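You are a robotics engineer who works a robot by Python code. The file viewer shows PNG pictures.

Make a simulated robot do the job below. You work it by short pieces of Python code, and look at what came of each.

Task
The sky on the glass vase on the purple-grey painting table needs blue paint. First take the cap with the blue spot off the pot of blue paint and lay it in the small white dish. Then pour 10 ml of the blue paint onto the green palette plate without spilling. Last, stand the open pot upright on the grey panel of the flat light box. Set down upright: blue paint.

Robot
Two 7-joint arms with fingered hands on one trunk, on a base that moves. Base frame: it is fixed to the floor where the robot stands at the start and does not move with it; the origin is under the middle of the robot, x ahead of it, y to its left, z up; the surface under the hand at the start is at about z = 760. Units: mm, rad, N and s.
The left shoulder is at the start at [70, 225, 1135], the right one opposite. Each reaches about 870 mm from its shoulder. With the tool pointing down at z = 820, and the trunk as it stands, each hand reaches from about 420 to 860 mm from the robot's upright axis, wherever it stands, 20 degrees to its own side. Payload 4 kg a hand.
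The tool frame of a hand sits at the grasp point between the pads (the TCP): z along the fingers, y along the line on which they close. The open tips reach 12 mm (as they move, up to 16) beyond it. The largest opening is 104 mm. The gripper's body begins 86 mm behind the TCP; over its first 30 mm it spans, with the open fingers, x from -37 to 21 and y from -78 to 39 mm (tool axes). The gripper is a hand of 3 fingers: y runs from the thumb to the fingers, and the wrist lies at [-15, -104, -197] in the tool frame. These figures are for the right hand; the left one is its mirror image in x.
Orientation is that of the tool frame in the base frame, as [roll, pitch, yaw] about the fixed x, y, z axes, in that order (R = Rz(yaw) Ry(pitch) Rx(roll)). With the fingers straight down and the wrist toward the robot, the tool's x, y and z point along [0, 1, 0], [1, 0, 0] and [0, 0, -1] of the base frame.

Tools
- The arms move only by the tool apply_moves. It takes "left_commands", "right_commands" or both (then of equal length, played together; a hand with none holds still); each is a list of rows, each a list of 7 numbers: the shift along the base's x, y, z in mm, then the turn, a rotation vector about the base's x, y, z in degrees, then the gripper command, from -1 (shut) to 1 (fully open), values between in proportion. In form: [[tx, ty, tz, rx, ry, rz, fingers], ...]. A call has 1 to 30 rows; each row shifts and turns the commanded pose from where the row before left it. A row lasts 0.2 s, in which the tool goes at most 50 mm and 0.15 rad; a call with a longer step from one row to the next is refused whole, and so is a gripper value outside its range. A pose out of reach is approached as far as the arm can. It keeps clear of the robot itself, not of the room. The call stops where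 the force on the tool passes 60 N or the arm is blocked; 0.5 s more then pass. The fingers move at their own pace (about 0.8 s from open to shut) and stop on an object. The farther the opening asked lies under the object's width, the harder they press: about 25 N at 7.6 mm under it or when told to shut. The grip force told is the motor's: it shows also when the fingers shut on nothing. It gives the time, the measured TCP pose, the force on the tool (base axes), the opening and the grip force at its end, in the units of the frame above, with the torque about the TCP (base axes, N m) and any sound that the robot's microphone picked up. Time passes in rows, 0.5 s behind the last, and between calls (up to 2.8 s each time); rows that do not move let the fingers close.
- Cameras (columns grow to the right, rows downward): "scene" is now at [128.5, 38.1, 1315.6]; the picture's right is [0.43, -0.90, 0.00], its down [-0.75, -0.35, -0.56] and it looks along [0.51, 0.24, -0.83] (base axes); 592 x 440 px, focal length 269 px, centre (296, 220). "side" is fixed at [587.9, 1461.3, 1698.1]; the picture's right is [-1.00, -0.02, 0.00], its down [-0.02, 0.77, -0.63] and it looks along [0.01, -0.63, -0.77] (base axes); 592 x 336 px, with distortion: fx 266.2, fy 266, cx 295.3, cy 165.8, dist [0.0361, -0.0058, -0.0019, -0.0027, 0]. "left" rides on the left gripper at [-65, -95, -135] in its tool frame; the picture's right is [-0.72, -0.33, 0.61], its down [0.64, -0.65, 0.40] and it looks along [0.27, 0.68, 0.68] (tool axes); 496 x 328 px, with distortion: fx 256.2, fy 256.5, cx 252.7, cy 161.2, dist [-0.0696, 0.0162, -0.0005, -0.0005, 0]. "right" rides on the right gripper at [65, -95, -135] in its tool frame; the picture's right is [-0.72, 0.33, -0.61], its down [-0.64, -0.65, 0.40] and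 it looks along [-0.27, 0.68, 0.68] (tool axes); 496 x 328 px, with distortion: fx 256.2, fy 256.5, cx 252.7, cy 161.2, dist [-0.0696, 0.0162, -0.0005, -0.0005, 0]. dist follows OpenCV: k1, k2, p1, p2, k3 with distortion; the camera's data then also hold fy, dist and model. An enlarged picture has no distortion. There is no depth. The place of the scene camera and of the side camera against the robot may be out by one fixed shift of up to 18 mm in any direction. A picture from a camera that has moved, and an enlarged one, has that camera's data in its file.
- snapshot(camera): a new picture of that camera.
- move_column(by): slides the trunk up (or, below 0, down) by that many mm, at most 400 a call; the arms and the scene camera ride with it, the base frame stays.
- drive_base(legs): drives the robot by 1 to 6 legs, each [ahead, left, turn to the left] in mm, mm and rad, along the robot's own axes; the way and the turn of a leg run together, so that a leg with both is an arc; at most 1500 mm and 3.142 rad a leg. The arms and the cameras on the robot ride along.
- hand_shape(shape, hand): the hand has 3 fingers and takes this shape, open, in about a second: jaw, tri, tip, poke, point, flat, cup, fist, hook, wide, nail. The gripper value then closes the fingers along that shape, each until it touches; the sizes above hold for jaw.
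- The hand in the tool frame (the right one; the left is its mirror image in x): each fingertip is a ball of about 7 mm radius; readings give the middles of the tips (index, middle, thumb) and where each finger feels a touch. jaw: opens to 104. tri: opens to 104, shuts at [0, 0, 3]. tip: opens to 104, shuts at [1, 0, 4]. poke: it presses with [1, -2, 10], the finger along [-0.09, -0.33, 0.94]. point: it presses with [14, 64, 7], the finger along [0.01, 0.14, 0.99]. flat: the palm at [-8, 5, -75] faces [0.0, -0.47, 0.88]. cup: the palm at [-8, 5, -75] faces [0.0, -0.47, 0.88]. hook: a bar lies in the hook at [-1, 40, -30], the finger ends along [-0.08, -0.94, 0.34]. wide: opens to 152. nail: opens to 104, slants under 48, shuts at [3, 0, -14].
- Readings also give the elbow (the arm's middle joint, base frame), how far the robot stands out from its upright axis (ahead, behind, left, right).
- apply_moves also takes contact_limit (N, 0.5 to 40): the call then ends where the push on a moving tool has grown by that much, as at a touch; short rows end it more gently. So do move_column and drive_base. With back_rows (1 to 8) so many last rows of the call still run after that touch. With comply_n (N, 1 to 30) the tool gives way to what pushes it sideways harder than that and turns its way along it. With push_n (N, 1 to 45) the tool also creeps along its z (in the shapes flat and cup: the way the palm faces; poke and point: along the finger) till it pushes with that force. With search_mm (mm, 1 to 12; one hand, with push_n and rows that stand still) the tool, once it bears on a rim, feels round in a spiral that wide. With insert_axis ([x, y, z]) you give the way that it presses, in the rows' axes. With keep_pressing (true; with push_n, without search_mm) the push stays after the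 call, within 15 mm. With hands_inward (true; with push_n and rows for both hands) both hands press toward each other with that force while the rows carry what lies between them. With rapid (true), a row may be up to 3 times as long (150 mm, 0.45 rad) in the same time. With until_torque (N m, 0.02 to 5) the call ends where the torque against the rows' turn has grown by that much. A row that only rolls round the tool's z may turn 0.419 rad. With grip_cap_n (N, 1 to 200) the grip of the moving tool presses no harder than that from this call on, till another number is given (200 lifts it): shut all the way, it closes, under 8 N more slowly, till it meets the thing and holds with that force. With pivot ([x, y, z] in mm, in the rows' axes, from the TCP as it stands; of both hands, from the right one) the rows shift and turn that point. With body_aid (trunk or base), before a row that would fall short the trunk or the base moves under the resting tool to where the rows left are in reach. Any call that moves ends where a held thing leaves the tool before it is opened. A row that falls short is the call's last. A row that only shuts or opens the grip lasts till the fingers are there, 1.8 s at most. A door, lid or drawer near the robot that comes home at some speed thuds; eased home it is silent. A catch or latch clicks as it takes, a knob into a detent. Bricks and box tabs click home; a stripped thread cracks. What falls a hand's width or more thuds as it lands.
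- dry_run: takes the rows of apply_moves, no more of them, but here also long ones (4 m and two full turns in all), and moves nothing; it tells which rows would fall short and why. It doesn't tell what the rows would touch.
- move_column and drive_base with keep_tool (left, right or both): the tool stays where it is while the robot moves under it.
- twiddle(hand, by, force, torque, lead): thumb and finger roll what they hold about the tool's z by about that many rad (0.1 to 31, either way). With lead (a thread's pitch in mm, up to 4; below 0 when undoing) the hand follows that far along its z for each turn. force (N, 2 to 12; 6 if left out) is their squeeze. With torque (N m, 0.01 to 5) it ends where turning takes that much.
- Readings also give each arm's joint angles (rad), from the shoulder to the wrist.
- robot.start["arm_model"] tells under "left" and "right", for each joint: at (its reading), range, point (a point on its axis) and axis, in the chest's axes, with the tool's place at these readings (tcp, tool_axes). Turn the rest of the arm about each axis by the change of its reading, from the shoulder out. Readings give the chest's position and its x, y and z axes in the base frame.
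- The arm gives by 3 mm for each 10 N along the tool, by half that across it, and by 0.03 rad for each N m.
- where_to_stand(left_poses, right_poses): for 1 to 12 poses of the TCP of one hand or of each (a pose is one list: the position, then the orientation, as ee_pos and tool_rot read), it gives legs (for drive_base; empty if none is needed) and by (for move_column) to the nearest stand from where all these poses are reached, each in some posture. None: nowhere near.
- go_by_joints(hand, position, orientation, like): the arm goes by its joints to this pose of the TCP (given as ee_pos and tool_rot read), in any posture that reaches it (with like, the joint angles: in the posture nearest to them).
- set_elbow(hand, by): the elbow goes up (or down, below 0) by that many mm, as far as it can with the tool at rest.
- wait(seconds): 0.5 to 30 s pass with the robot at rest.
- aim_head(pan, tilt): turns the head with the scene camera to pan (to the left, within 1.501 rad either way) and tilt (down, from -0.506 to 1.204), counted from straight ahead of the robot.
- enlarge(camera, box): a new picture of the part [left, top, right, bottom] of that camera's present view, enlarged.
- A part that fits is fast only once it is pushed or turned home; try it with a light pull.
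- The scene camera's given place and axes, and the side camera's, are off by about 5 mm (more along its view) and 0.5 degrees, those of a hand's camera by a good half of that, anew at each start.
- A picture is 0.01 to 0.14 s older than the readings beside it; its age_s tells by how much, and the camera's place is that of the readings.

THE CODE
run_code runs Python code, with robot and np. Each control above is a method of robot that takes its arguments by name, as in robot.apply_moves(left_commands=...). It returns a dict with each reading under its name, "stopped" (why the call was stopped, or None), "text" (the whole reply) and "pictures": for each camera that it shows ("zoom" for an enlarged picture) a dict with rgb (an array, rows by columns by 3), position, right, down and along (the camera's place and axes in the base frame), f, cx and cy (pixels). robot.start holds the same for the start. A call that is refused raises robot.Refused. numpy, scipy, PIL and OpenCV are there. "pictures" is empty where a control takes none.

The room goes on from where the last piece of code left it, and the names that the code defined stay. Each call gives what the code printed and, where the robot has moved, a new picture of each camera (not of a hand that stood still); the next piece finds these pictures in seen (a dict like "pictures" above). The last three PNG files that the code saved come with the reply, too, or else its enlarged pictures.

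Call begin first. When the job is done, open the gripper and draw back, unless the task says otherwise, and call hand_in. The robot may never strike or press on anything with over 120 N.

Request:
begin()

```text
The code runs in /workdir/runs/start0.
t: 0.0
left_ee_pos: [396.9, 437.5, 1079.7]
left_tool_rot: [-3.14, 0.001, 1.57]
left_contact_force: [-0.1, -0.8, 0.7]
left_ft_torque: [-0.02, 0.0, 0.0]
left_opening: 103.5
left_gripper_force: 0.0
left_shape: jaw
left_fingertips: [[-6.0, 58.2, 3.2], [10.5, 59.6, 3.9], [-0.1, -59.4, 1.6]]
left_joint angles: [-0.007, 1.204, 0.782, 2.196, 1.388, -1.812, 0.358]
left_elbow: [91.4, 532.5, 1038.5]
right_ee_pos: [609.7, 55.9, 1036.9]
right_tool_rot: [-3.139, 0.001, 1.572]
right_contact_force: [0.8, 0.0, 0.3]
right_ft_torque: [-0.02, -0.03, 0.0]
right_opening: 103.4
right_gripper_force: 0.0
right_shape: jaw
right_fingertips: [[5.6, 58.1, 3.0], [-11.0, 59.1, 4.3], [0.1, -59.6, 2.4]]
right_joint angles: [1.389, 0.414, -0.855, 1.574, 0.78, -1.756, 1.166]
right_elbow: [410.0, -241.1, 1120.0]
trunk travel left (down, up): [-550.0, 390.0]
robot x, y, heading: [-0.6, 0.2, -0.0]
stands out: [685.0, 305.0, 605.0, 311.0]
chest position: [2.8, 2.6, 1133.9]
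chest axes: [[1.0, 0.0, -0.0023], [0.0, 1.0, -0.002], [0.0023, 0.002, 1.0]]
head pan, tilt: [0.44, 0.972]
at 0 s; pictures: scene, right, left, side
```

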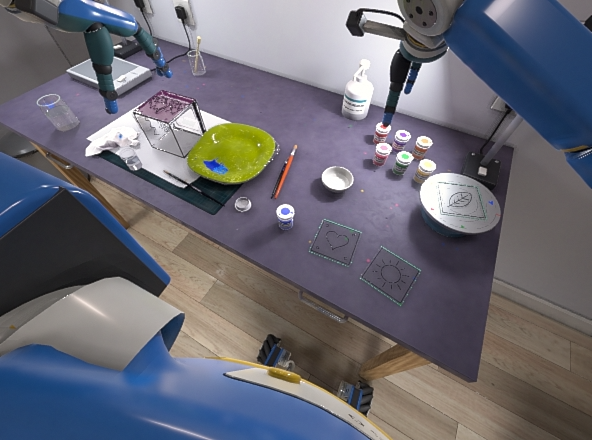

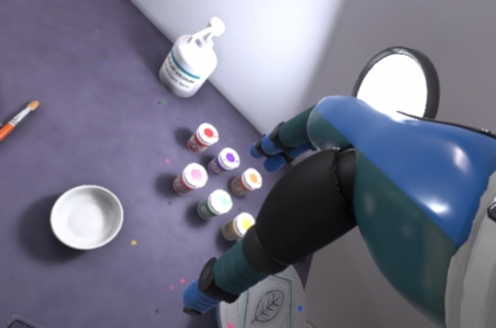

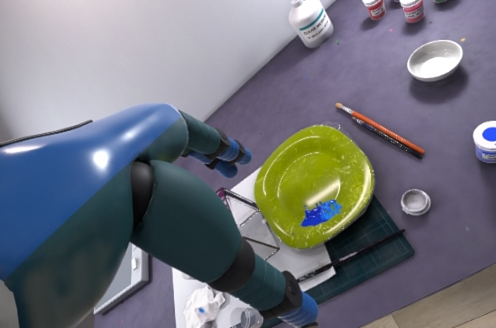

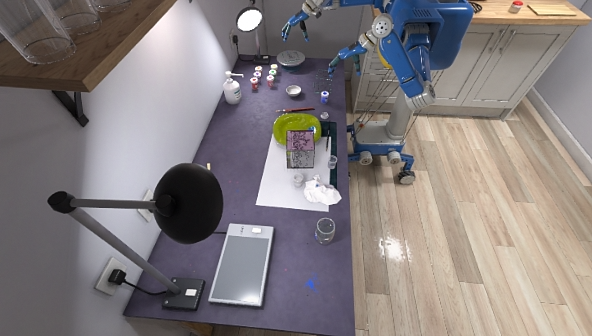

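```python
import os, json
from PIL import Image
print(robot.start.keys())
for k,v in robot.start['pictures'].items():
    print(k,{a:(b if a!='rgb' else b.shape) for a,b in v.items()})
print(json.dumps(robot.start['arm_model']))
def save(p,name,scale=1):
    im=Image.fromarray(np.asarray(p['rgb']).astype(np.uint8))
    if scale!=1: im=im.resize((int(im.width*scale),int(im.height*scale)),Image.LANCZOS)
    im.save(name)
r=robot.enlarge(camera='scene',box=[230,160,360,260]); print(r['text']); save(r['pictures']['zoom'],'a.png'); z1=r['pictures']['zoom']
r=robot.enlarge(camera='scene',box=[100,70,300,220]); save(r['pictures']['zoom'],'b.png'); z2=r['pictures']['zoom']
r=robot.enlarge(camera='side',box=[180,170,360,320]); save(r['pictures']['zoom'],'c.png'); z3=r['pictures']['zoom']
print({a:(b if a!='rgb' else b.shape) for a,b in z1.items()})
```

```text
dict_keys(['stopped', 'text', 't', 'left_ee_pos', 'left_tool_rot', 'left_contact_force', 'left_ft_torque', 'left_opening', 'left_gripper_force', 'left_shape', 'left_fingertips', 'left_joint angles', 'left_elbow', 'right_ee_pos', 'right_tool_rot', 'right_contact_force', 'right_ft_torque', 'right_opening', 'right_gripper_force', 'right_shape', 'right_fingertips', 'right_joint angles', 'right_elbow', 'trunk travel left (down, up)', 'robot x, y, heading', 'stands out', 'chest position', 'chest axes', 'head pan, tilt', 'pictures', 'arm_model'])
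scene {'position': array([ 128.5,   38.1, 1315.6]), 'right': array([ 4.259e-01, -9.048e-01,  8.000e-04]), 'down': array([-0.7491, -0.3531, -0.5605]), 'along': array([ 0.5074,  0.2381, -0.8281]), 'f': 268.6, 'cx': 296.0, 'cy': 220.0, 'age_s': 0.027, 'rgb': (440, 592, 3)}
right {'position': array([ 513.7,  121.9, 1172. ]), 'right': array([ 0.3262, -0.7176,  0.6153]), 'down': array([-0.6529, -0.6418, -0.4023]), 'along': array([ 0.6836, -0.2705, -0.6779]), 'f': 256.2, 'cx': 252.7, 'cy': 161.2, 'fy': 256.5, 'dist': array([-0.0696,  0.0162, -0.0005, -0.0005,  0.    ]), 'model': 'radial', 'age_s': 0.046, 'rgb': (328, 496, 3)}
left {'position': array([ 302.5,  370.7, 1214.2]), 'right': array([-0.3258, -0.7204, -0.6123]), 'down': array([-0.653 ,  0.6398, -0.4053]), 'along': array([ 0.6837,  0.2678, -0.6788]), 'f': 256.2, 'cx': 252.7, 'cy': 161.2, 'fy': 256.5, 'dist': array([-0.0696,  0.0162, -0.0005, -0.0005,  0.    ]), 'model': 'radial', 'age_s': 0.034, 'rgb': (328, 496, 3)}
side {'position': array([ 587.9, 1461.3, 1698.1]), 'right': array([-0.9997, -0.0237,  0.    ]), 'down': array([-0.0183,  0.7736, -0.6334]), 'along': array([ 0.015 , -0.6332, -0.7738]), 'f': 266.2, 'cx': 295.3, 'cy': 165.8, 'fy': 266.0, 'dist': array([ 0.0361, -0.0058, -0.0019, -0.0027,  0.    ]), 'model': 'radial', 'age_s': 0.108, 'rgb': (336, 592, 3)}
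{"left": {"at": [-0.00681, 1.20498, 0.78138, 2.19493, 1.38719, -1.81235, 0.35709], "range": [[-1.15192, 2.96706], [-0.40143, 2.56563], [-2.56563, 2.56563], [0.03491, 2.51327], [-2.86234, 2.86234], [-2.00713, 2.00713], [-3.00197, 3.00197]], "point": [[67.4, 152.7, 1.3], [67.3, 222.7, 1.5], [67.0, 312.5, -32.7], [87.6, 529.3, -92.8], [159.4, 521.5, -14.2], [285.6, 447.2, 146.7], [318.8, 447.4, 102.9]], "axis": [[0.0007, -0.9548, -0.2974], [1.0, 0.002, -0.0043], [0.0034, -0.9345, 0.3559], [0.7019, -0.2513, -0.6664], [-0.5799, 0.3415, -0.7396], [-0.2783, -0.9363, -0.2141], [-0.6046, -0.0024, 0.7965]], "slides": [false, false, false, false, false, false, false], "tcp": [390.7, 432.7, -50.2], "tool_axes": [[-0.0001, 1.0, 0.003], [1.0, 0.0001, 0.0035], [0.0035, 0.003, -1.0]]}, "right": {"at": [1.38998, 0.41294, -0.85504, 1.57411, 0.78103, -1.75598, 1.16605], "range": [[-1.15192, 2.96706], [-0.40143, 2.56563], [-2.56563, 2.56563], [0.03491, 2.51327], [-2.86234, 2.86234], [-2.00713, 2.00713], [-3.00197, 3.00197]], "point": [[67.4, -157.3, 0.7], [87.7, -222.3, 16.8], [181.6, -237.6, 3.8], [406.7, -246.5, -15.0], [456.2, -158.8, 20.2], [499.2, 37.6, 103.6], [532.5, 37.7, 59.8]], "axis": [[-0.0007, -0.9559, 0.2936], [-0.1777, -0.2888, -0.9408], [0.9778, -0.1601, -0.1355], [0.0609, -0.4015, 0.9138], [0.1975, 0.9023, 0.3833], [0.732, -0.3958, 0.5545], [0.6045, 0.0019, -0.7966]], "slides": [false, false, false, false, false, false, false], "tcp": [604.3, 53.2, -93.3], "tool_axes": [[0.0006, 1.0, 0.0029], [1.0, -0.0006, 0.0033], [0.0033, 0.0029, -1.0]]}}
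4.40 times; it has an f, cx and cy of its own
{'position': array([ 128.5,   38.1, 1315.6]), 'right': array([ 4.259e-01, -9.048e-01,  8.000e-04]), 'down': array([-0.7491, -0.3531, -0.5605]), 'along': array([ 0.5074,  0.2381, -0.8281]), 'f': 1181.8, 'cx': 300.4, 'cy': 264.0, 'age_s': 0.027, 'rgb': (440, 592, 3)}
at 0 s; pictures: a.png, b.png, c.png
```

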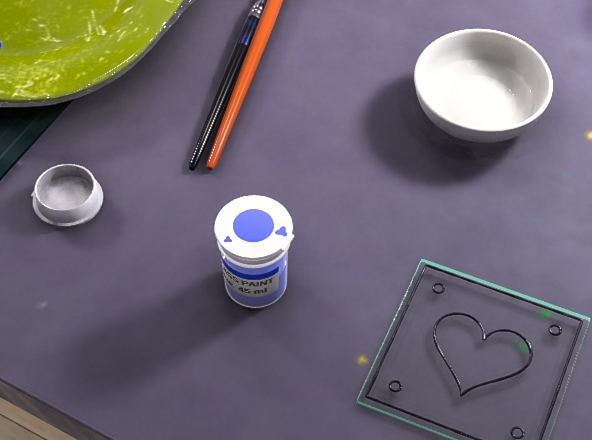

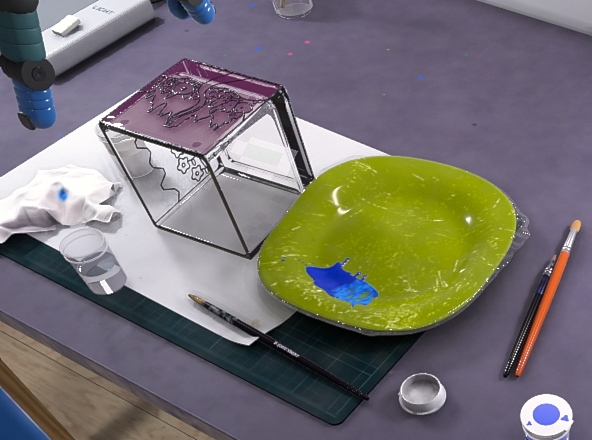

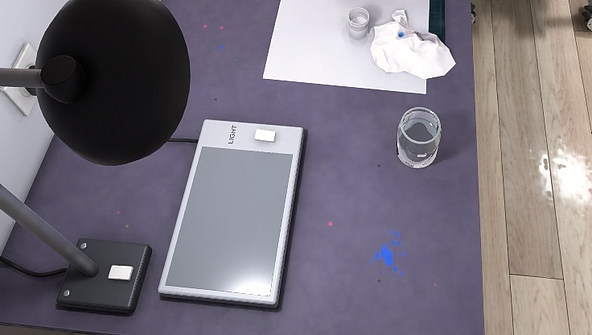

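```python
r=robot.enlarge(camera='scene',box=[260,196,312,236]); print(r['text']); save(r['pictures']['zoom'],'a.png',1.5); z4=r['pictures']['zoom']
r=robot.enlarge(camera='left',box=[416,105,496,175]);print(r['text']); save(r['pictures']['zoom'],'b.png',1.5); z5=r['pictures']['zoom']
r=robot.enlarge(camera='right',box=[165,110,275,240]); save(r['pictures']['zoom'],'c.png',2); z6=r['pictures']['zoom']
```

```text
11.00 times; it has an f, cx and cy of its own
4.38 times; it has an f, cx and cy of its own
at 0 s; pictures: a.png, b.png, c.png
```

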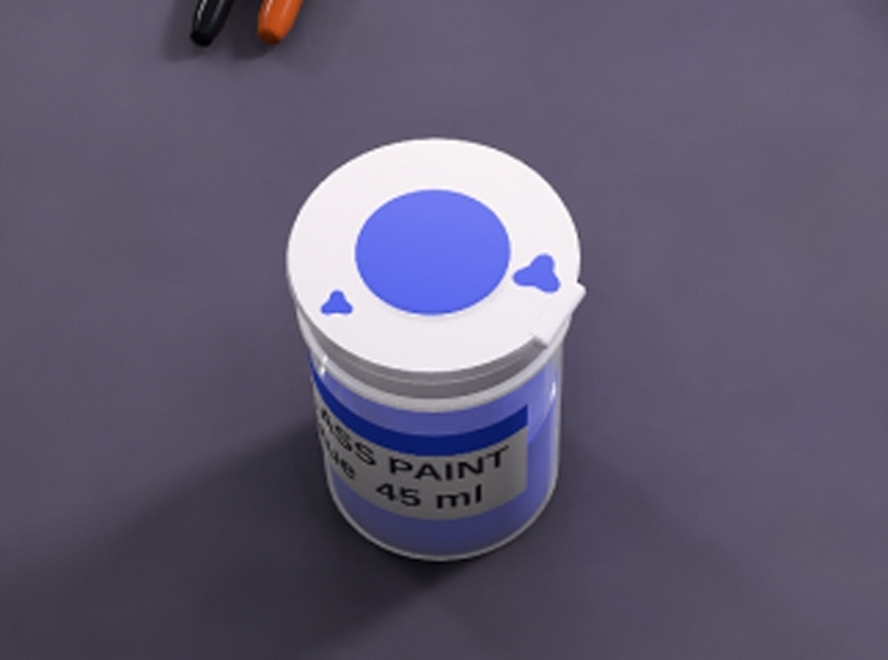

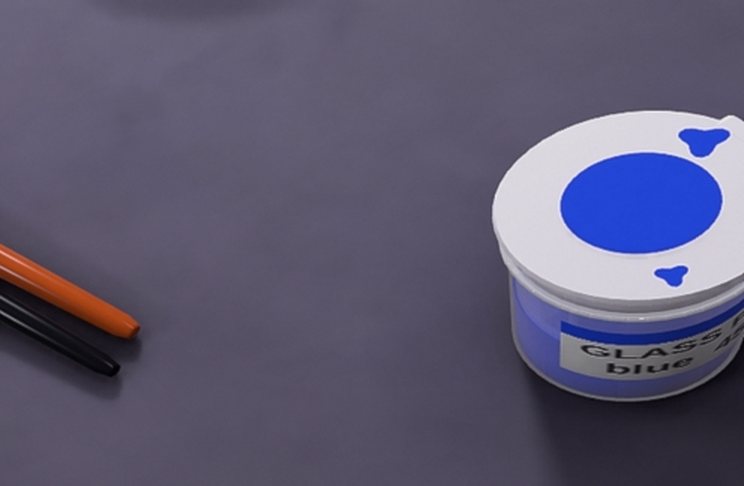

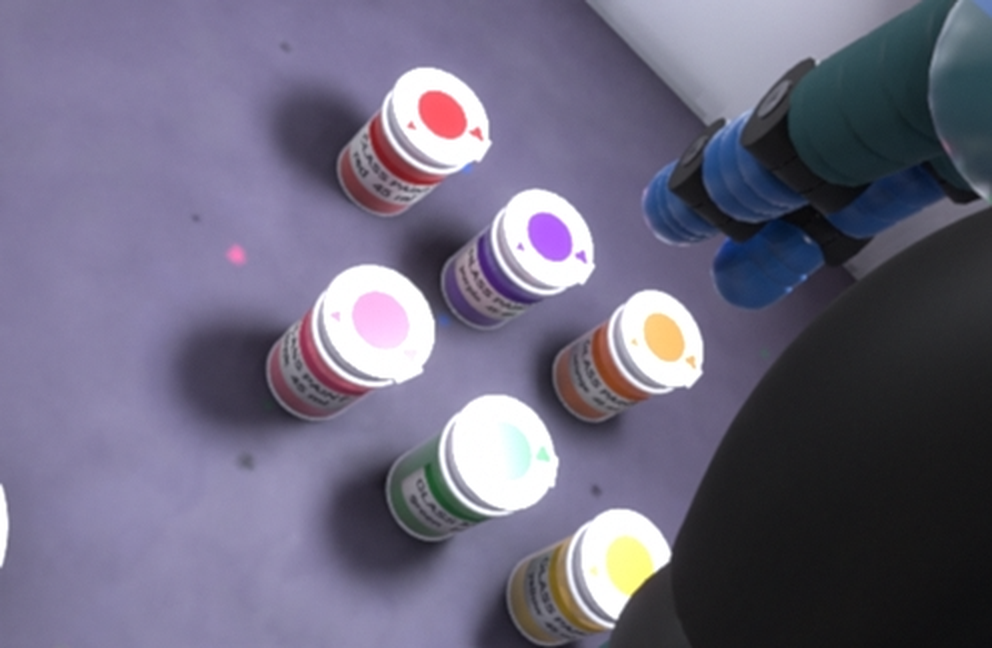

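```python
import cv2
from scipy.spatial.transform import Rotation as Rot
def ray(p,u,v):
    fy=p.get('fy',p['f'])
    if 'dist' in p:
        K=np.array([[p['f'],0,p['cx']],[0,fy,p['cy']],[0,0,1]],float)
        x,y=cv2.undistortPoints(np.array([[[u,v]]],float),K,np.array(p['dist'],float))[0,0]
    else:
        x,y=(u-p['cx'])/p['f'],(v-p['cy'])/fy
    d=np.array(p['right'])*x+np.array(p['down'])*y+np.array(p['along'])
    return np.array(p['position'],float),d/np.linalg.norm(d)
def onz(p,u,v,z):
    o,d=ray(p,u,v); return o+d*(z-o[2])/d[2]
def tri(*obs):
    A=np.zeros((3,3));b=np.zeros(3);rs=[]
    for p,u,v in obs:
        o,d=ray(p,u,v);M=np.eye(3)-np.outer(d,d);A+=M;b+=M@o;rs.append((o,M))
    x=np.linalg.solve(A,b); return x,[round(float(np.linalg.norm(M@(x-o))),1) for o,M in rs]
def proj(p,X):
    X=np.atleast_2d(X)-np.array(p['position'])
    x=X@np.array(p['right']);y=X@np.array(p['down']);z=X@np.array(p['along'])
    x=x/z;y=y/z
    if 'dist' in p:
        k1,k2,p1,p2,k3=p['dist'];r2=x*x+y*y;c=1+k1*r2+k2*r2**2+k3*r2**3
        x,y=x*c+2*p1*x*y+p2*(r2+2*x*x),y*c+p1*(r2+2*y*y)+2*p2*x*y
    return np.c_[p['f']*x+p['cx'],p.get('fy',p['f'])*y+p['cy']]
np.set_printoptions(precision=1,suppress=True)
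S0=robot.start['pictures']
print('cap top',tri((z4,433/1.5,252/1.5),(z5,641/1.5,203/1.5)))
print('brush tip',tri((z1,210,168),(z5,137/1.5,330/1.5)))
print('dish',tri((S0['scene'],337.5,178.5),(S0['right'],87,216),(S0['left'],435,60)))
for z in (805,810,815,820):
    print(z,onz(z4,433/1.5,252/1.5,z),np.linalg.norm(onz(z4,287/1.5,255/1.5,z)-onz(z4,580/1.5,255/1.5,z)))
print('base',onz(z4,445/1.5,562/1.5,760))
print('plate',[onz(z2,u,v,775) for u,v in [(390,243),(258,265),(520,215),(380,157),(380,333)]])
print('panel',[onz(z3,u,v,775) for u,v in [(202,146),(293,155),(270,296),(166,285)]])
print('spare',onz(z1,67,197,760))
r=robot.enlarge(camera='scene',box=[223,190,263,220]); save(r['pictures']['zoom'],'a.png',1)
r=robot.enlarge(camera='left',box=[390,182,445,222]); save(r['pictures']['zoom'],'b.png',1.3)
r=robot.enlarge(camera='side',box=[270,70,360,140]); save(r['pictures']['zoom'],'c.png',2)
```

```text
cap top (array([437.4, 209.8, 828.8]), [0.4, 0.4])
brush tip (array([496., 269., 778.]), [0.5, 0.5])
dish (array([613. , 143. , 795.6]), [2.6, 3.7, 3.6])
805 [453.1 218.1 805. ] 41.66035863262257
810 [449.9 216.3 810. ] 41.252403691057516
815 [446.7 214.6 815. ] 40.844448749492464
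820 [443.5 212.8 820. ] 40.43649380792739
base [431.8 207.1 760. ]
plate [array([594.6, 463.7, 775. ]), array([513.3, 563. , 775. ]), array([687. , 365.9, 775. ]), array([705.9, 548.4, 775. ]), array([489.5, 406.8, 775. ])]
panel [array([ 843.6, 1042.1,  775. ]), array([ 692.8, 1054.2,  775. ]), array([ 707.2, 1263.6,  775. ]), array([ 856.5, 1252.9,  775. ])]
spare [453.4 342.8 760. ]
at 0 s; pictures: a.png, b.png, c.png
```

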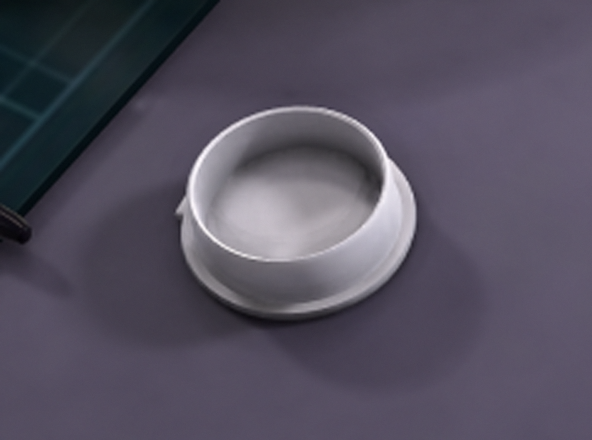

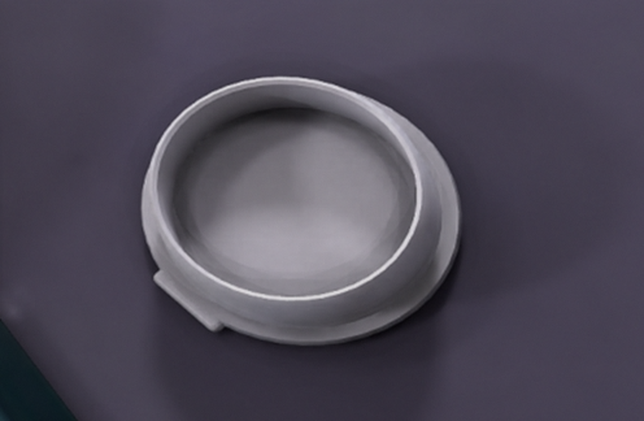

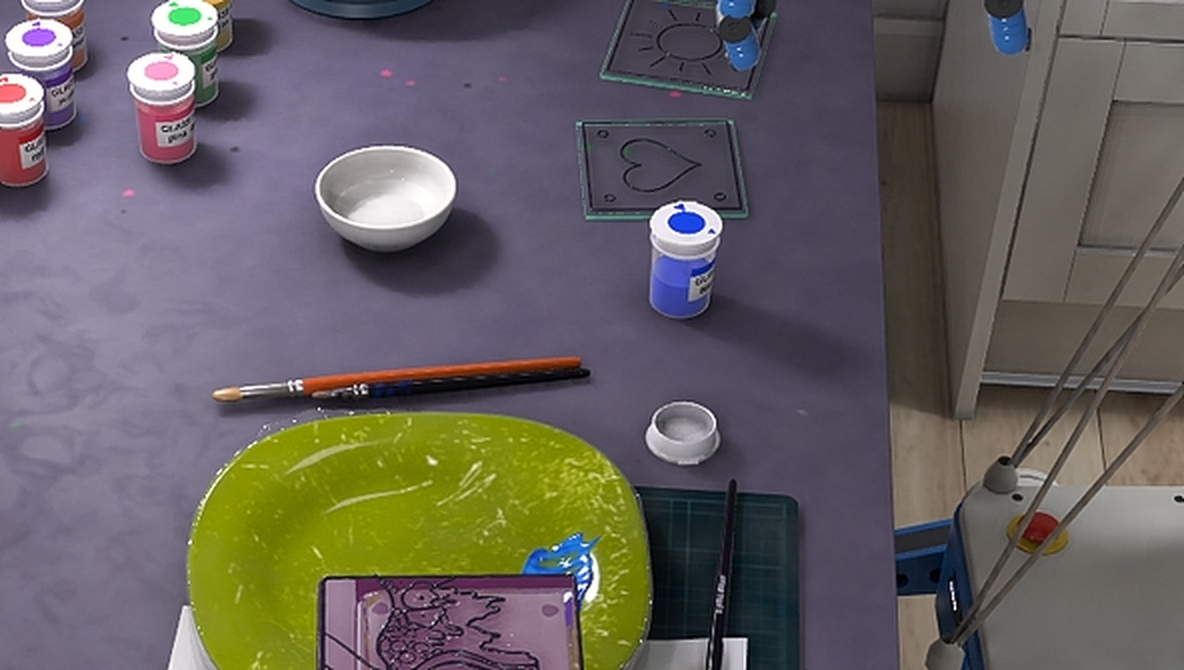

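```python
last=robot.start
GR={'left':1.0,'right':1.0}
def pose(h,r=None):
    r=r or last
    return np.array(r[h+'_ee_pos'],float),Rot.from_euler('xyz',r[h+'_tool_rot'])
def Raxes(z,y):
    z=np.array(z,float);z/=np.linalg.norm(z);y=np.array(y,float);y-=z*(y@z);y/=np.linalg.norm(y)
    return Rot.from_matrix(np.c_[np.cross(y,z),y,z])
def Rdown(yaw):
    a=np.radians(yaw);return Raxes([0,0,-1],[np.cos(a),np.sin(a),0])
def Rside(yaw,pitch):
    a=np.radians(yaw);b=np.radians(pitch)
    return Raxes([np.cos(a)*np.cos(b),np.sin(a)*np.cos(b),-np.sin(b)],[-np.sin(a),np.cos(a),0])
def mkrows(h,p=None,R=None,g=None,step=30,astep=0.1,n=None,frm=None):
    p0,R0=frm or pose(h)
    dp=np.zeros(3) if p is None else np.array(p,float)-p0
    rv=np.zeros(3) if R is None else (R*R0.inv()).as_rotvec()
    if n is None: n=max(1,int(np.ceil(max(np.linalg.norm(dp)/step,np.linalg.norm(rv)/astep))))
    g=GR[h] if g is None else g
    return [[*map(float,dp/n),*map(float,np.degrees(rv)/n),float(g)] for _ in range(n)]
def show(r=None,hs=('left','right')):
    r=r or last
    print('t',r['t'],'stopped',r['stopped'])
    for h in hs:
        print(' ',h,r[h+'_ee_pos'],r[h+'_tool_rot'],'F',r[h+'_contact_force'],'T',r[h+'_ft_torque'],'open',r[h+'_opening'],'gf',r[h+'_gripper_force'],'q',r[h+'_joint angles'],'elb',r[h+'_elbow'])
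def am(h,rows,**k):
    global last
    for i in range(0,len(rows),30):
        last=robot.apply_moves(**{h+'_commands':rows[i:i+30]},**k)
        GR[h]=rows[i:i+30][-1][6]
        if last['stopped']: print('STOPPED',last['stopped']);break
    return last
def go(h,p=None,R=None,g=None,step=30,astep=0.1,n=None,**k):
    return am(h,mkrows(h,p,R,g,step,astep,n),**k)
def dry(h,*poses):
    rows=[];frm=pose(h)
    for p,R in poses:
        rows+=mkrows(h,p,R,n=1,frm=frm);frm=(np.array(p,float),R)
    r=robot.dry_run(**{h+'_commands':rows});print(r['text']);return r
def zoomat(cam,X,half,name=None,scale=1.5):
    p=robot.snapshot(camera=cam)['pictures'][cam]
    u,v=proj(p,X)[0];H,W=p['rgb'].shape[:2]
    hw=half*W/H
    u=np.clip(u,hw,W-hw);v=np.clip(v,half,H-half)
    z=robot.enlarge(camera=cam,box=[int(round(t)) for t in (u-hw,v-half,u+hw,v+half)])['pictures']['zoom']
    if name: save(z,name,scale)
    return z
print('edge',onz(S0['scene'],200,232,770),onz(S0['scene'],470,372,770))
dry('left',([400,400,980],Rdown(-20)))
dry('right',([470,40,930],Rdown(50)))
```

```text
edge [334.2 387.  770. ] [ 299.8 -223.   770. ]
every row is in reach
left fingertips at the last pose, as now bent (base frame): [[450.0, 373.0, 979.0], [457.0, 389.0, 978.0], [342.0, 419.0, 979.0]]
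every row is in reach
right fingertips at the last pose, as now bent (base frame): [[501.0, 89.0, 929.0], [515.0, 78.0, 928.0], [430.0, -5.0, 930.0]]
at 0 s; pictures: scene, side
```

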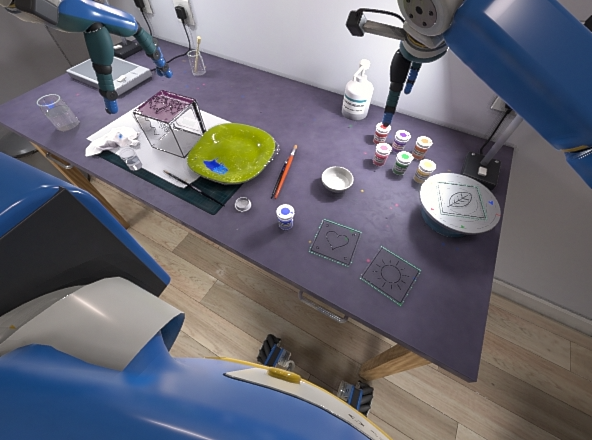

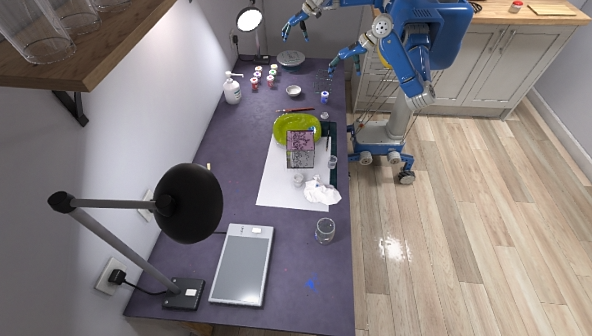

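```python
go('left',[400,400,980],Rdown(-20))
go('right',[470,40,930],Rdown(50))
show()
P=np.array([440,210,795.])
zl=zoomat('left',P,40,'a.png',2); zr=zoomat('right',P,40,'b.png',2)
A1=robot.snapshot(camera='left')['pictures']['left'];A2=robot.snapshot(camera='right')['pictures']['right']
```

```text
t 5.2 stopped None
  left [397.1, 398.9, 981.7] [-3.139, -0.001, 1.228] F [0.7, -0.6, 0.1] T [-0.03, 0.02, 0.01] open 103.5 gf 0.0 q [-0.161, 1.04, 0.642, 2.264, 1.382, -1.592, 0.019] elb [55.0, 509.5, 989.2]
  right [467.2, 39.2, 930.8] [-3.138, 0.002, 2.437] F [0.3, 0.1, -0.7] T [-0.03, -0.02, -0.02] open 103.4 gf 0.0 q [1.014, 0.66, -0.885, 2.121, 0.955, -1.377, 0.602] elb [358.6, -354.2, 1030.3]
at 5 s; pictures: scene, right, left, side, a.png, b.png
```

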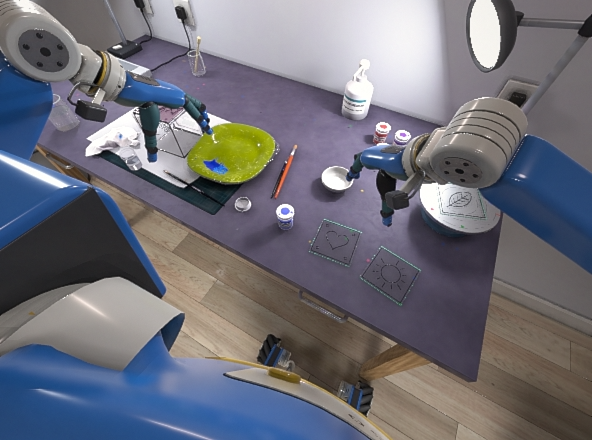

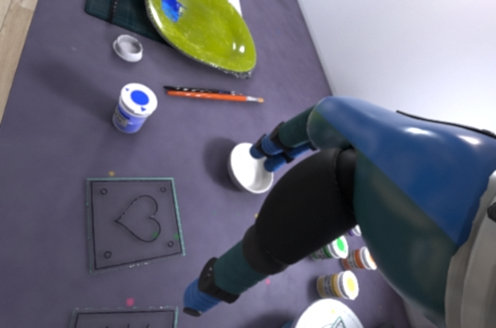

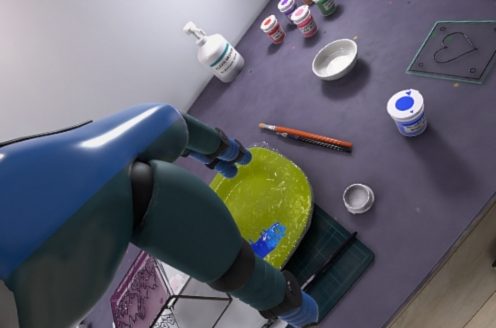

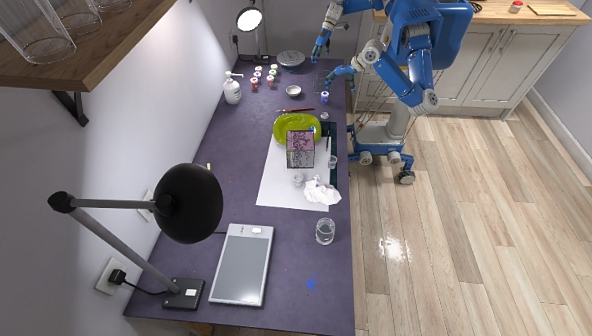

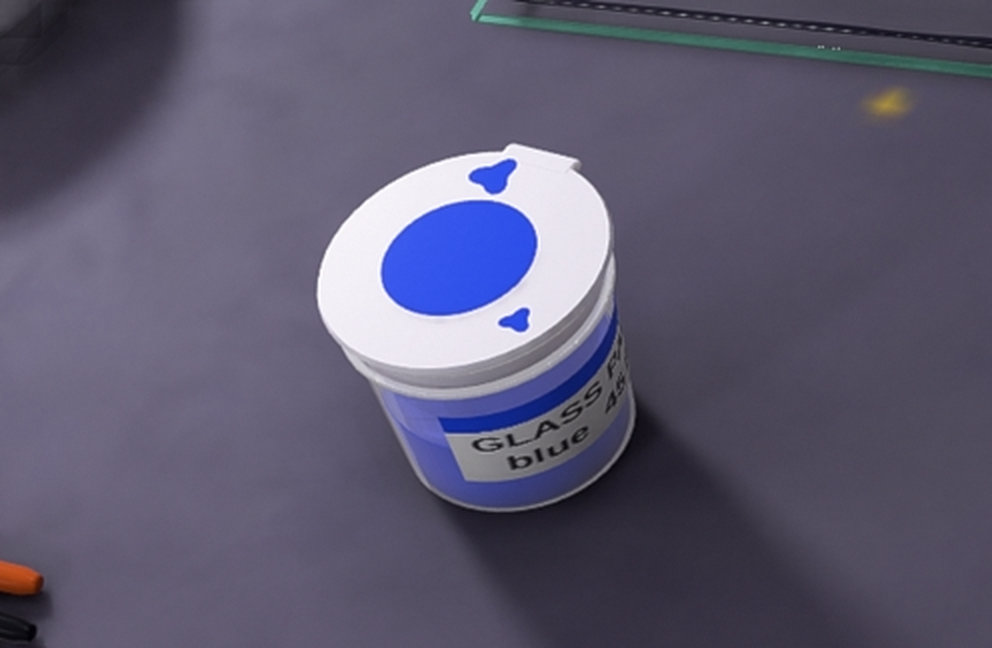

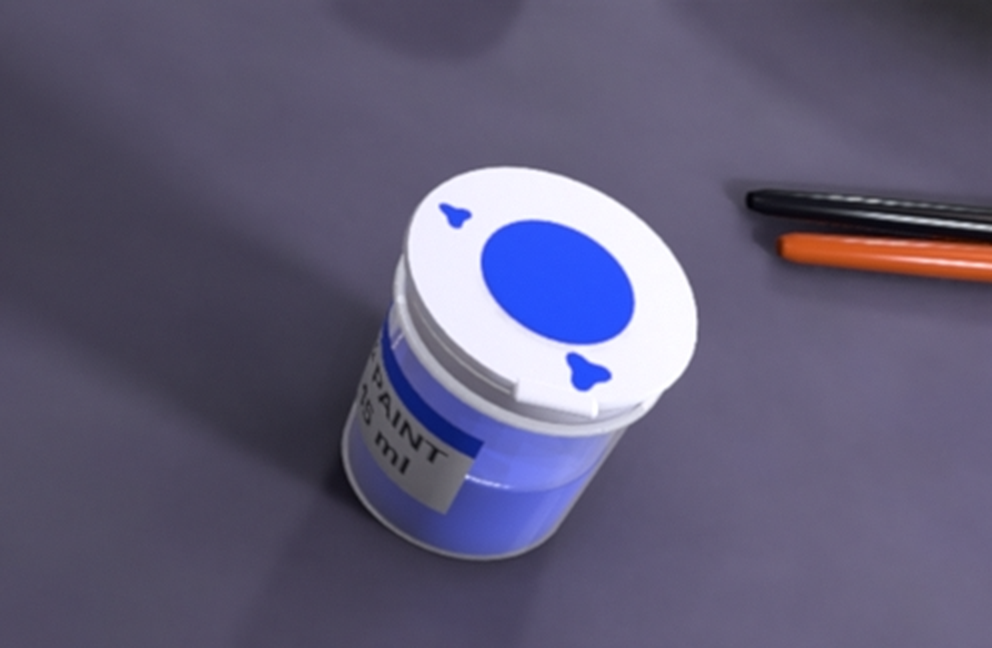

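```python
print('cap',tri((zl,459/2,257/2),(zr,557/2,281/2)),tri((z5,641/1.5,203/1.5),(zl,459/2,257/2),(zr,557/2,281/2)))
print('mark1',tri((zl,494/2,176/2),(zr,587/2,371/2)),'mark2',tri((zl,516/2,320/2),(zr,456/2,214/2)))
print('tab',tri((zl,507/2,145/2),(zr,596/2,412/2)),tri((zl,579/2,160/2),(zr,516/2,396/2)))
print('brush',tri((zl,42/2,580/2),(zr,781/2,247/2)))
print('yellow spot',tri((zl,888/2,103/2),(A2,112,173)))
print('dish',tri((A1,334.5,58),(S0['right'],87,216),(S0['left'],435,60)))
print('plate corner',)
for yaw in (30,60,90):
  for pit in (30,45):
    R=Rside(yaw,pit)
    print(yaw,pit,R.apply([-0.27,0.68,0.68]),R.apply([65,-95,-135]))
```

```text
cap (array([442., 208., 813.]), [0.1, 0.1]) (array([441.6, 206.5, 814.7]), [2.2, 2.1, 0.2])
mark1 (array([445.2, 192.8, 813. ]), [0.2, 0.2]) mark2 (array([428.3, 216.2, 812.9]), [0.1, 0.1])
tab (array([446.6, 186.5, 812.2]), [0.0, 0.0]) (array([435.3, 186.7, 812.1]), [0.2, 0.2])
brush (array([502.9, 269.7, 760.5]), [0.2, 0.2])
yellow spot (array([422. , 133.2, 758.4]), [0.7, 0.7])
dish (array([615.6, 141.2, 790.5]), [1.3, 3.3, 3.7])
plate corner
30 30 [ 0.3  1.  -0.1] [ -81.9 -157.    11.2]
30 45 [ 0.2  0.9 -0.3] [ -75.  -153.    49.5]
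60 30 [-0.2  1.  -0.1] [   7.6 -176.9   11.2]
60 45 [-0.3  0.9 -0.3] [  11.6 -170.    49.5]
90 30 [-0.7  0.7 -0.1] [  95.  -149.4   11.2]
90 45 [-0.7  0.7 -0.3] [  95.  -141.4   49.5]
at 5 s; pictures: none, as the robot has not moved
```

```python
Rv=Raxes([0,0.707,-0.707],[0,0.707,0.707])
dry('right',([490,60,920],Rv),([490,70,830],Rv))
```

```text
every row is in reach
right fingertips at the last pose, as now bent (base frame): [[484.0, 114.0, 870.0], [501.0, 115.0, 870.0], [491.0, 31.0, 787.0]]
at 5 s; pictures: scene, side
```

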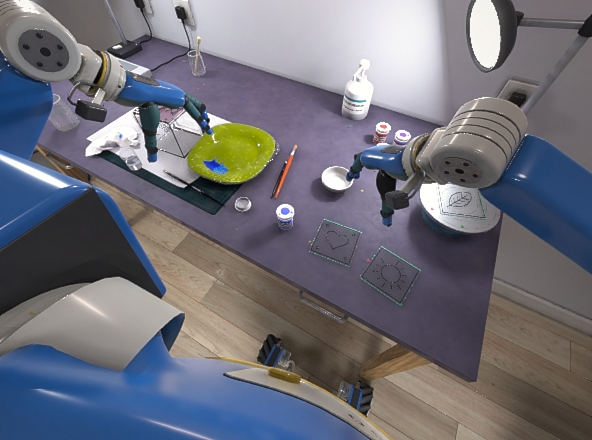

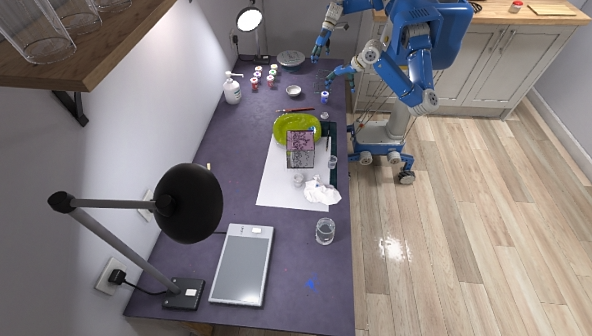

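```python
go('right',[490,90,930],Rv,g=-0.3)
go('right',[490,110,860],Rv)
show(hs=['right'])
zr2=zoomat('right',[442,208,790],42,'b.png',2)
```

```text
t 9.0 stopped None
  right [490.1, 107.8, 858.7] [2.36, -0.002, -3.137] F [0.0, 0.6, -0.3] T [-0.01, 0.0, 0.01] open 35.3 gf 0.0 q [0.559, 0.438, -0.691, 1.607, 1.915, -0.82, -1.208] elb [270.0, -327.2, 898.8]
at 9 s; pictures: scene, right, side, b.png
```

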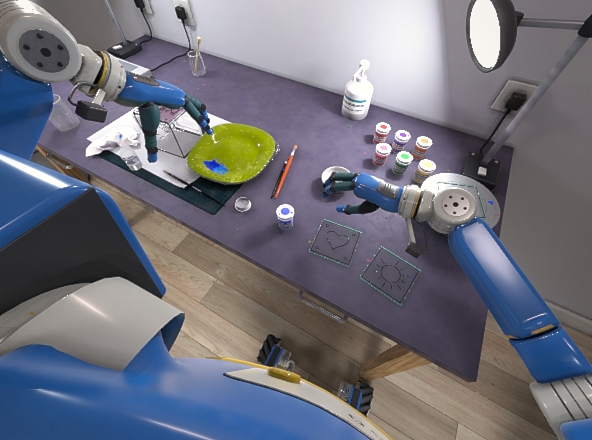

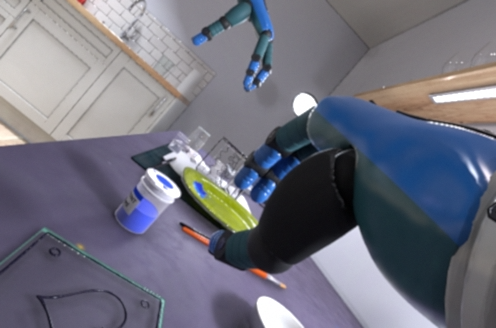

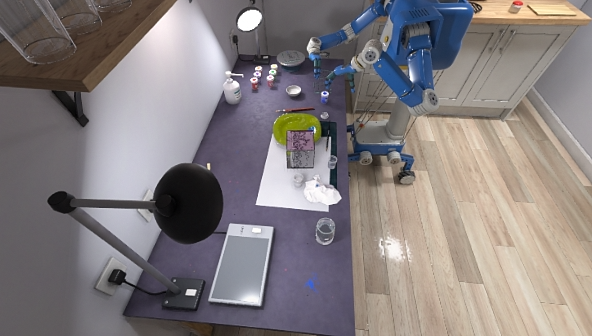

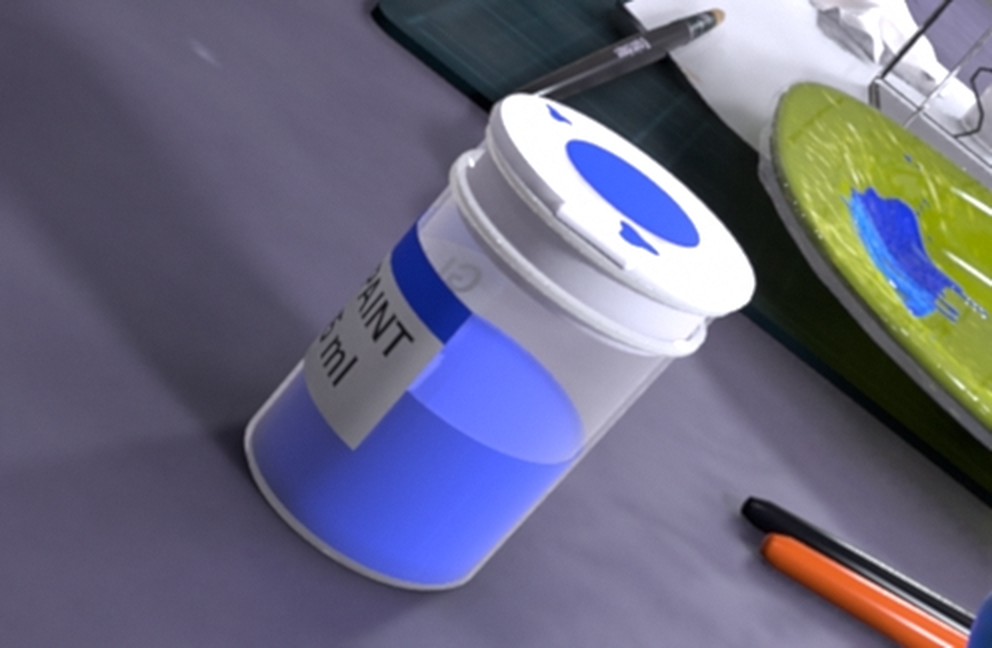

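```python
go('right',[490,120,822],Rv,step=15)
show(hs=['right'])
C=np.array([442,208,785.])
zr3=zoomat('right',C,42)
def rect(p,C,half=40,s=12,up=(0,0,1),name=None,grid=5,halfw=None):
    # resample picture on the upright plane through C that faces the camera
    C=np.array(C,float);up=np.array(up,float);up/=np.linalg.norm(up)
    d=C-np.array(p['position']);d-=up*(d@up);d/=np.linalg.norm(d);rt=np.cross(d,up)
    hw=halfw or half
    xs=np.arange(-hw*s,hw*s)/s;ys=np.arange(half*s,-half*s,-1)/s
    Xg,Yg=np.meshgrid(xs,ys)
    P=C+Xg.reshape(-1,1)*rt+Yg.reshape(-1,1)*up
    uv=proj(p,P).astype(np.float32)-0.5
    im=cv2.remap(np.asarray(p['rgb']).astype(np.uint8),uv[:,0].reshape(Xg.shape),uv[:,1].reshape(Xg.shape),cv2.INTER_CUBIC)
    out=im.copy()
    if grid:
        for k in range(-int(half//grid)*grid,int(half)+1,grid):
            y=int((half-k)*s);cv2.line(out,(0,y),(14,y),(255,255,0),1);cv2.putText(out,str(k),(16,y+4),0,0.4,(255,255,0),1)
        for k in range(-int(hw//grid)*grid,int(hw)+1,grid):
            x=int((hw+k)*s);cv2.line(out,(x,0),(x,14),(255,255,0),1);cv2.putText(out,str(k),(x-8,26),0,0.4,(255,255,0),1)
    if name: Image.fromarray(out).save(name)
    return im
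im3=rect(zr3,C,name='a.png'); im2=rect(zr2,C,name='b.png')
print(zr3['position'],zr2['position'])
```

```text
t 9.9 stopped None
  right [490.4, 119.6, 822.0] [2.361, -0.004, 3.138] F [-0.4, -0.1, 0.5] T [-0.01, -0.04, -0.03] open 35.3 gf 0.0 q [0.536, 0.377, -0.712, 1.508, 1.925, -0.817, -1.312] elb [262.1, -309.9, 886.5]
[425.9 -42.  852.2] [426.1 -54.7 888.2]
at 10 s; pictures: scene, right, side, a.png, b.png
```

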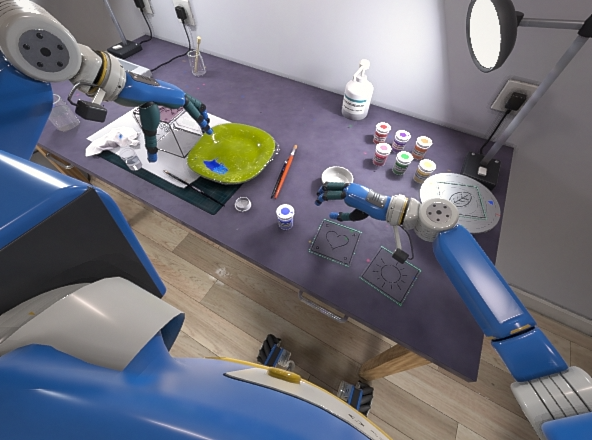

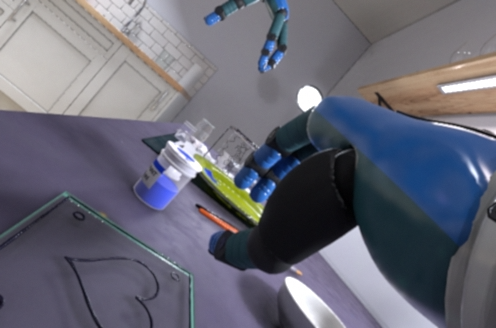

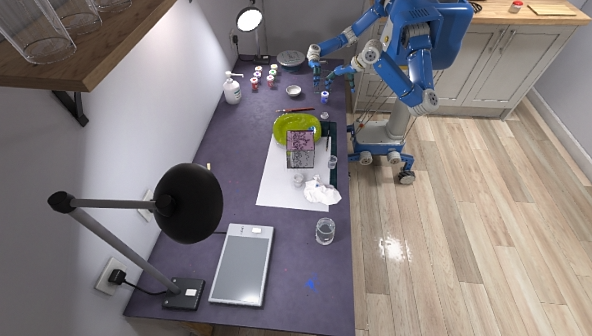

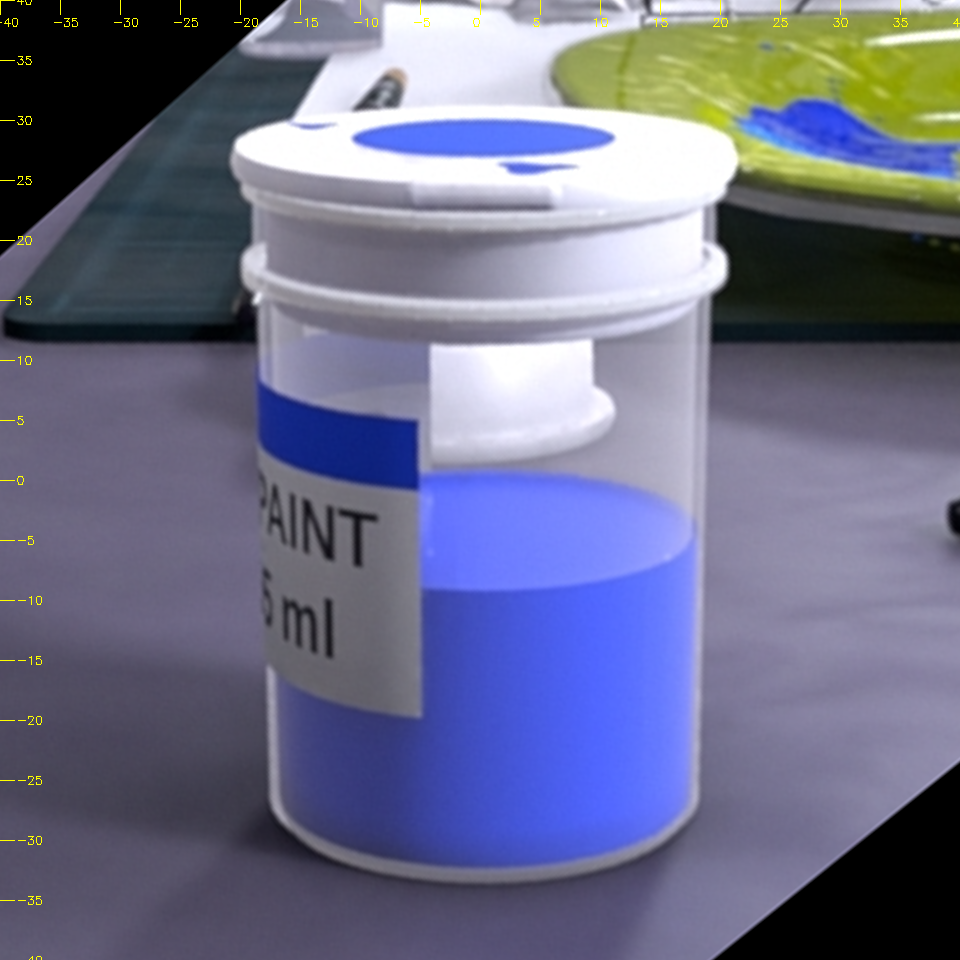

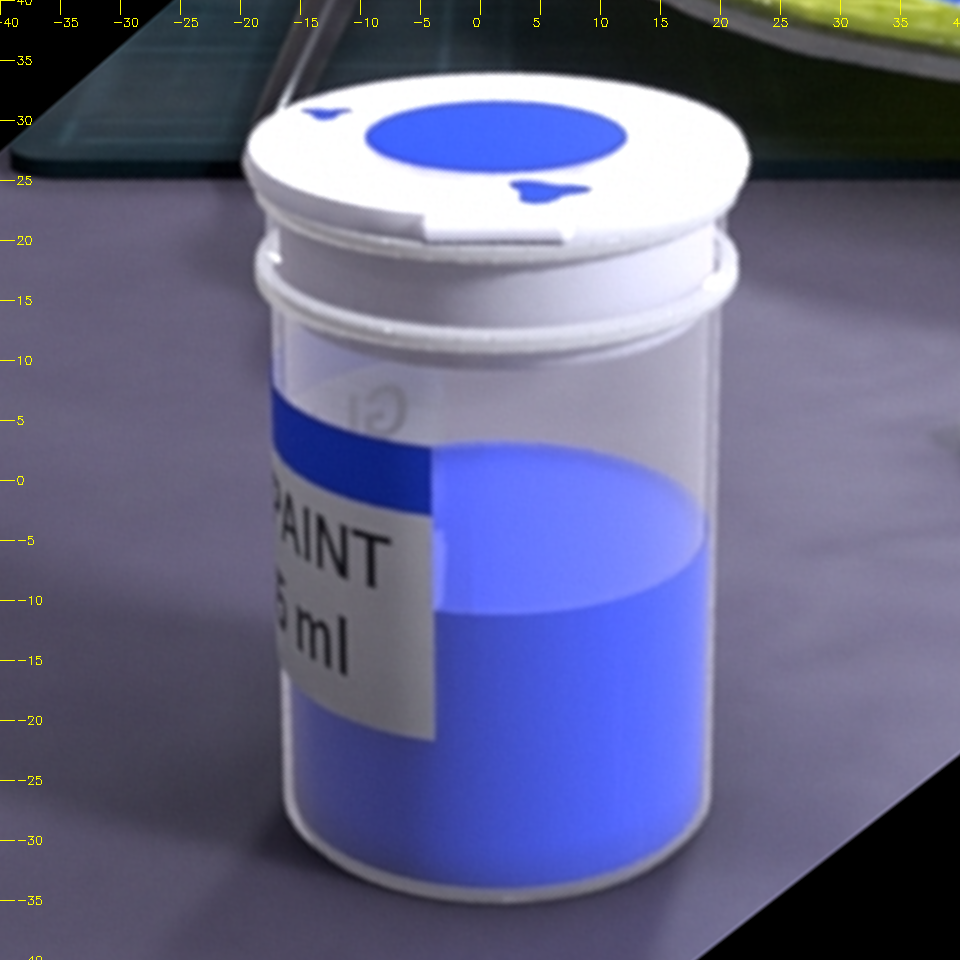

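```python
def dry2(h,*poses):
    rows=[];frm=pose(h)
    for p,R in poses:
        rows+=mkrows(h,p,R,n=1,frm=frm);frm=(np.array(p,float),R)
    r=robot.dry_run(**{h+'_commands':rows});return r['text'].split('\n'+h+' fingertips')[0]
G=np.array([442.3,208,783.])
for yaw in (-30,-45,-60,-75):
    for pit in (20,30):
        R=Rside(yaw,pit);zt=R.apply([0,0,1])
        print(yaw,pit,dry2('left',(G-60*zt+[0,0,110],R),(G-60*zt,R),(G,R)))
zs=zoomat('scene',[570,560,800],75,'a.png',1.7)
zsd=zoomat('side',[570,560,800],45,'b.png',1.7)
```

```text
-30 20 left hand would fall short: row 1, 2, 3 (row 1: joint 1, 4 at its end (1 is at the shoulder); short by 92.0 mm and 0.942 rad; another posture of the arm reaches the last pose; with body_aid the robot looks for a place from which the rows are in reach)
-30 30 left hand would fall short: row 1, 2, 3 (row 1: joint 1, 4 at its end (1 is at the shoulder); short by 96.0 mm and 0.942 rad; another posture of the arm reaches the last pose; with body_aid the robot looks for a place from which the rows are in reach)
-45 20 left hand would fall short: row 1, 2 (row 1: joint 4 at its end (1 is at the shoulder); short by 53.0 mm and 0.506 rad; another posture of the arm reaches the last pose; with body_aid the robot looks for a place from which the rows are in reach)
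-45 30 left hand would fall short: row 1, 2 (row 1: joint 4 at its end (1 is at the shoulder); short by 65.0 mm and 0.576 rad; another posture of the arm reaches the last pose; with body_aid the robot looks for a place from which the rows are in reach)
-60 20 every row is in reach
-60 30 every row is in reach
-75 20 every row is in reach
-75 30 every row is in reach
at 10 s; pictures: scene, side, a.png, b.png
```

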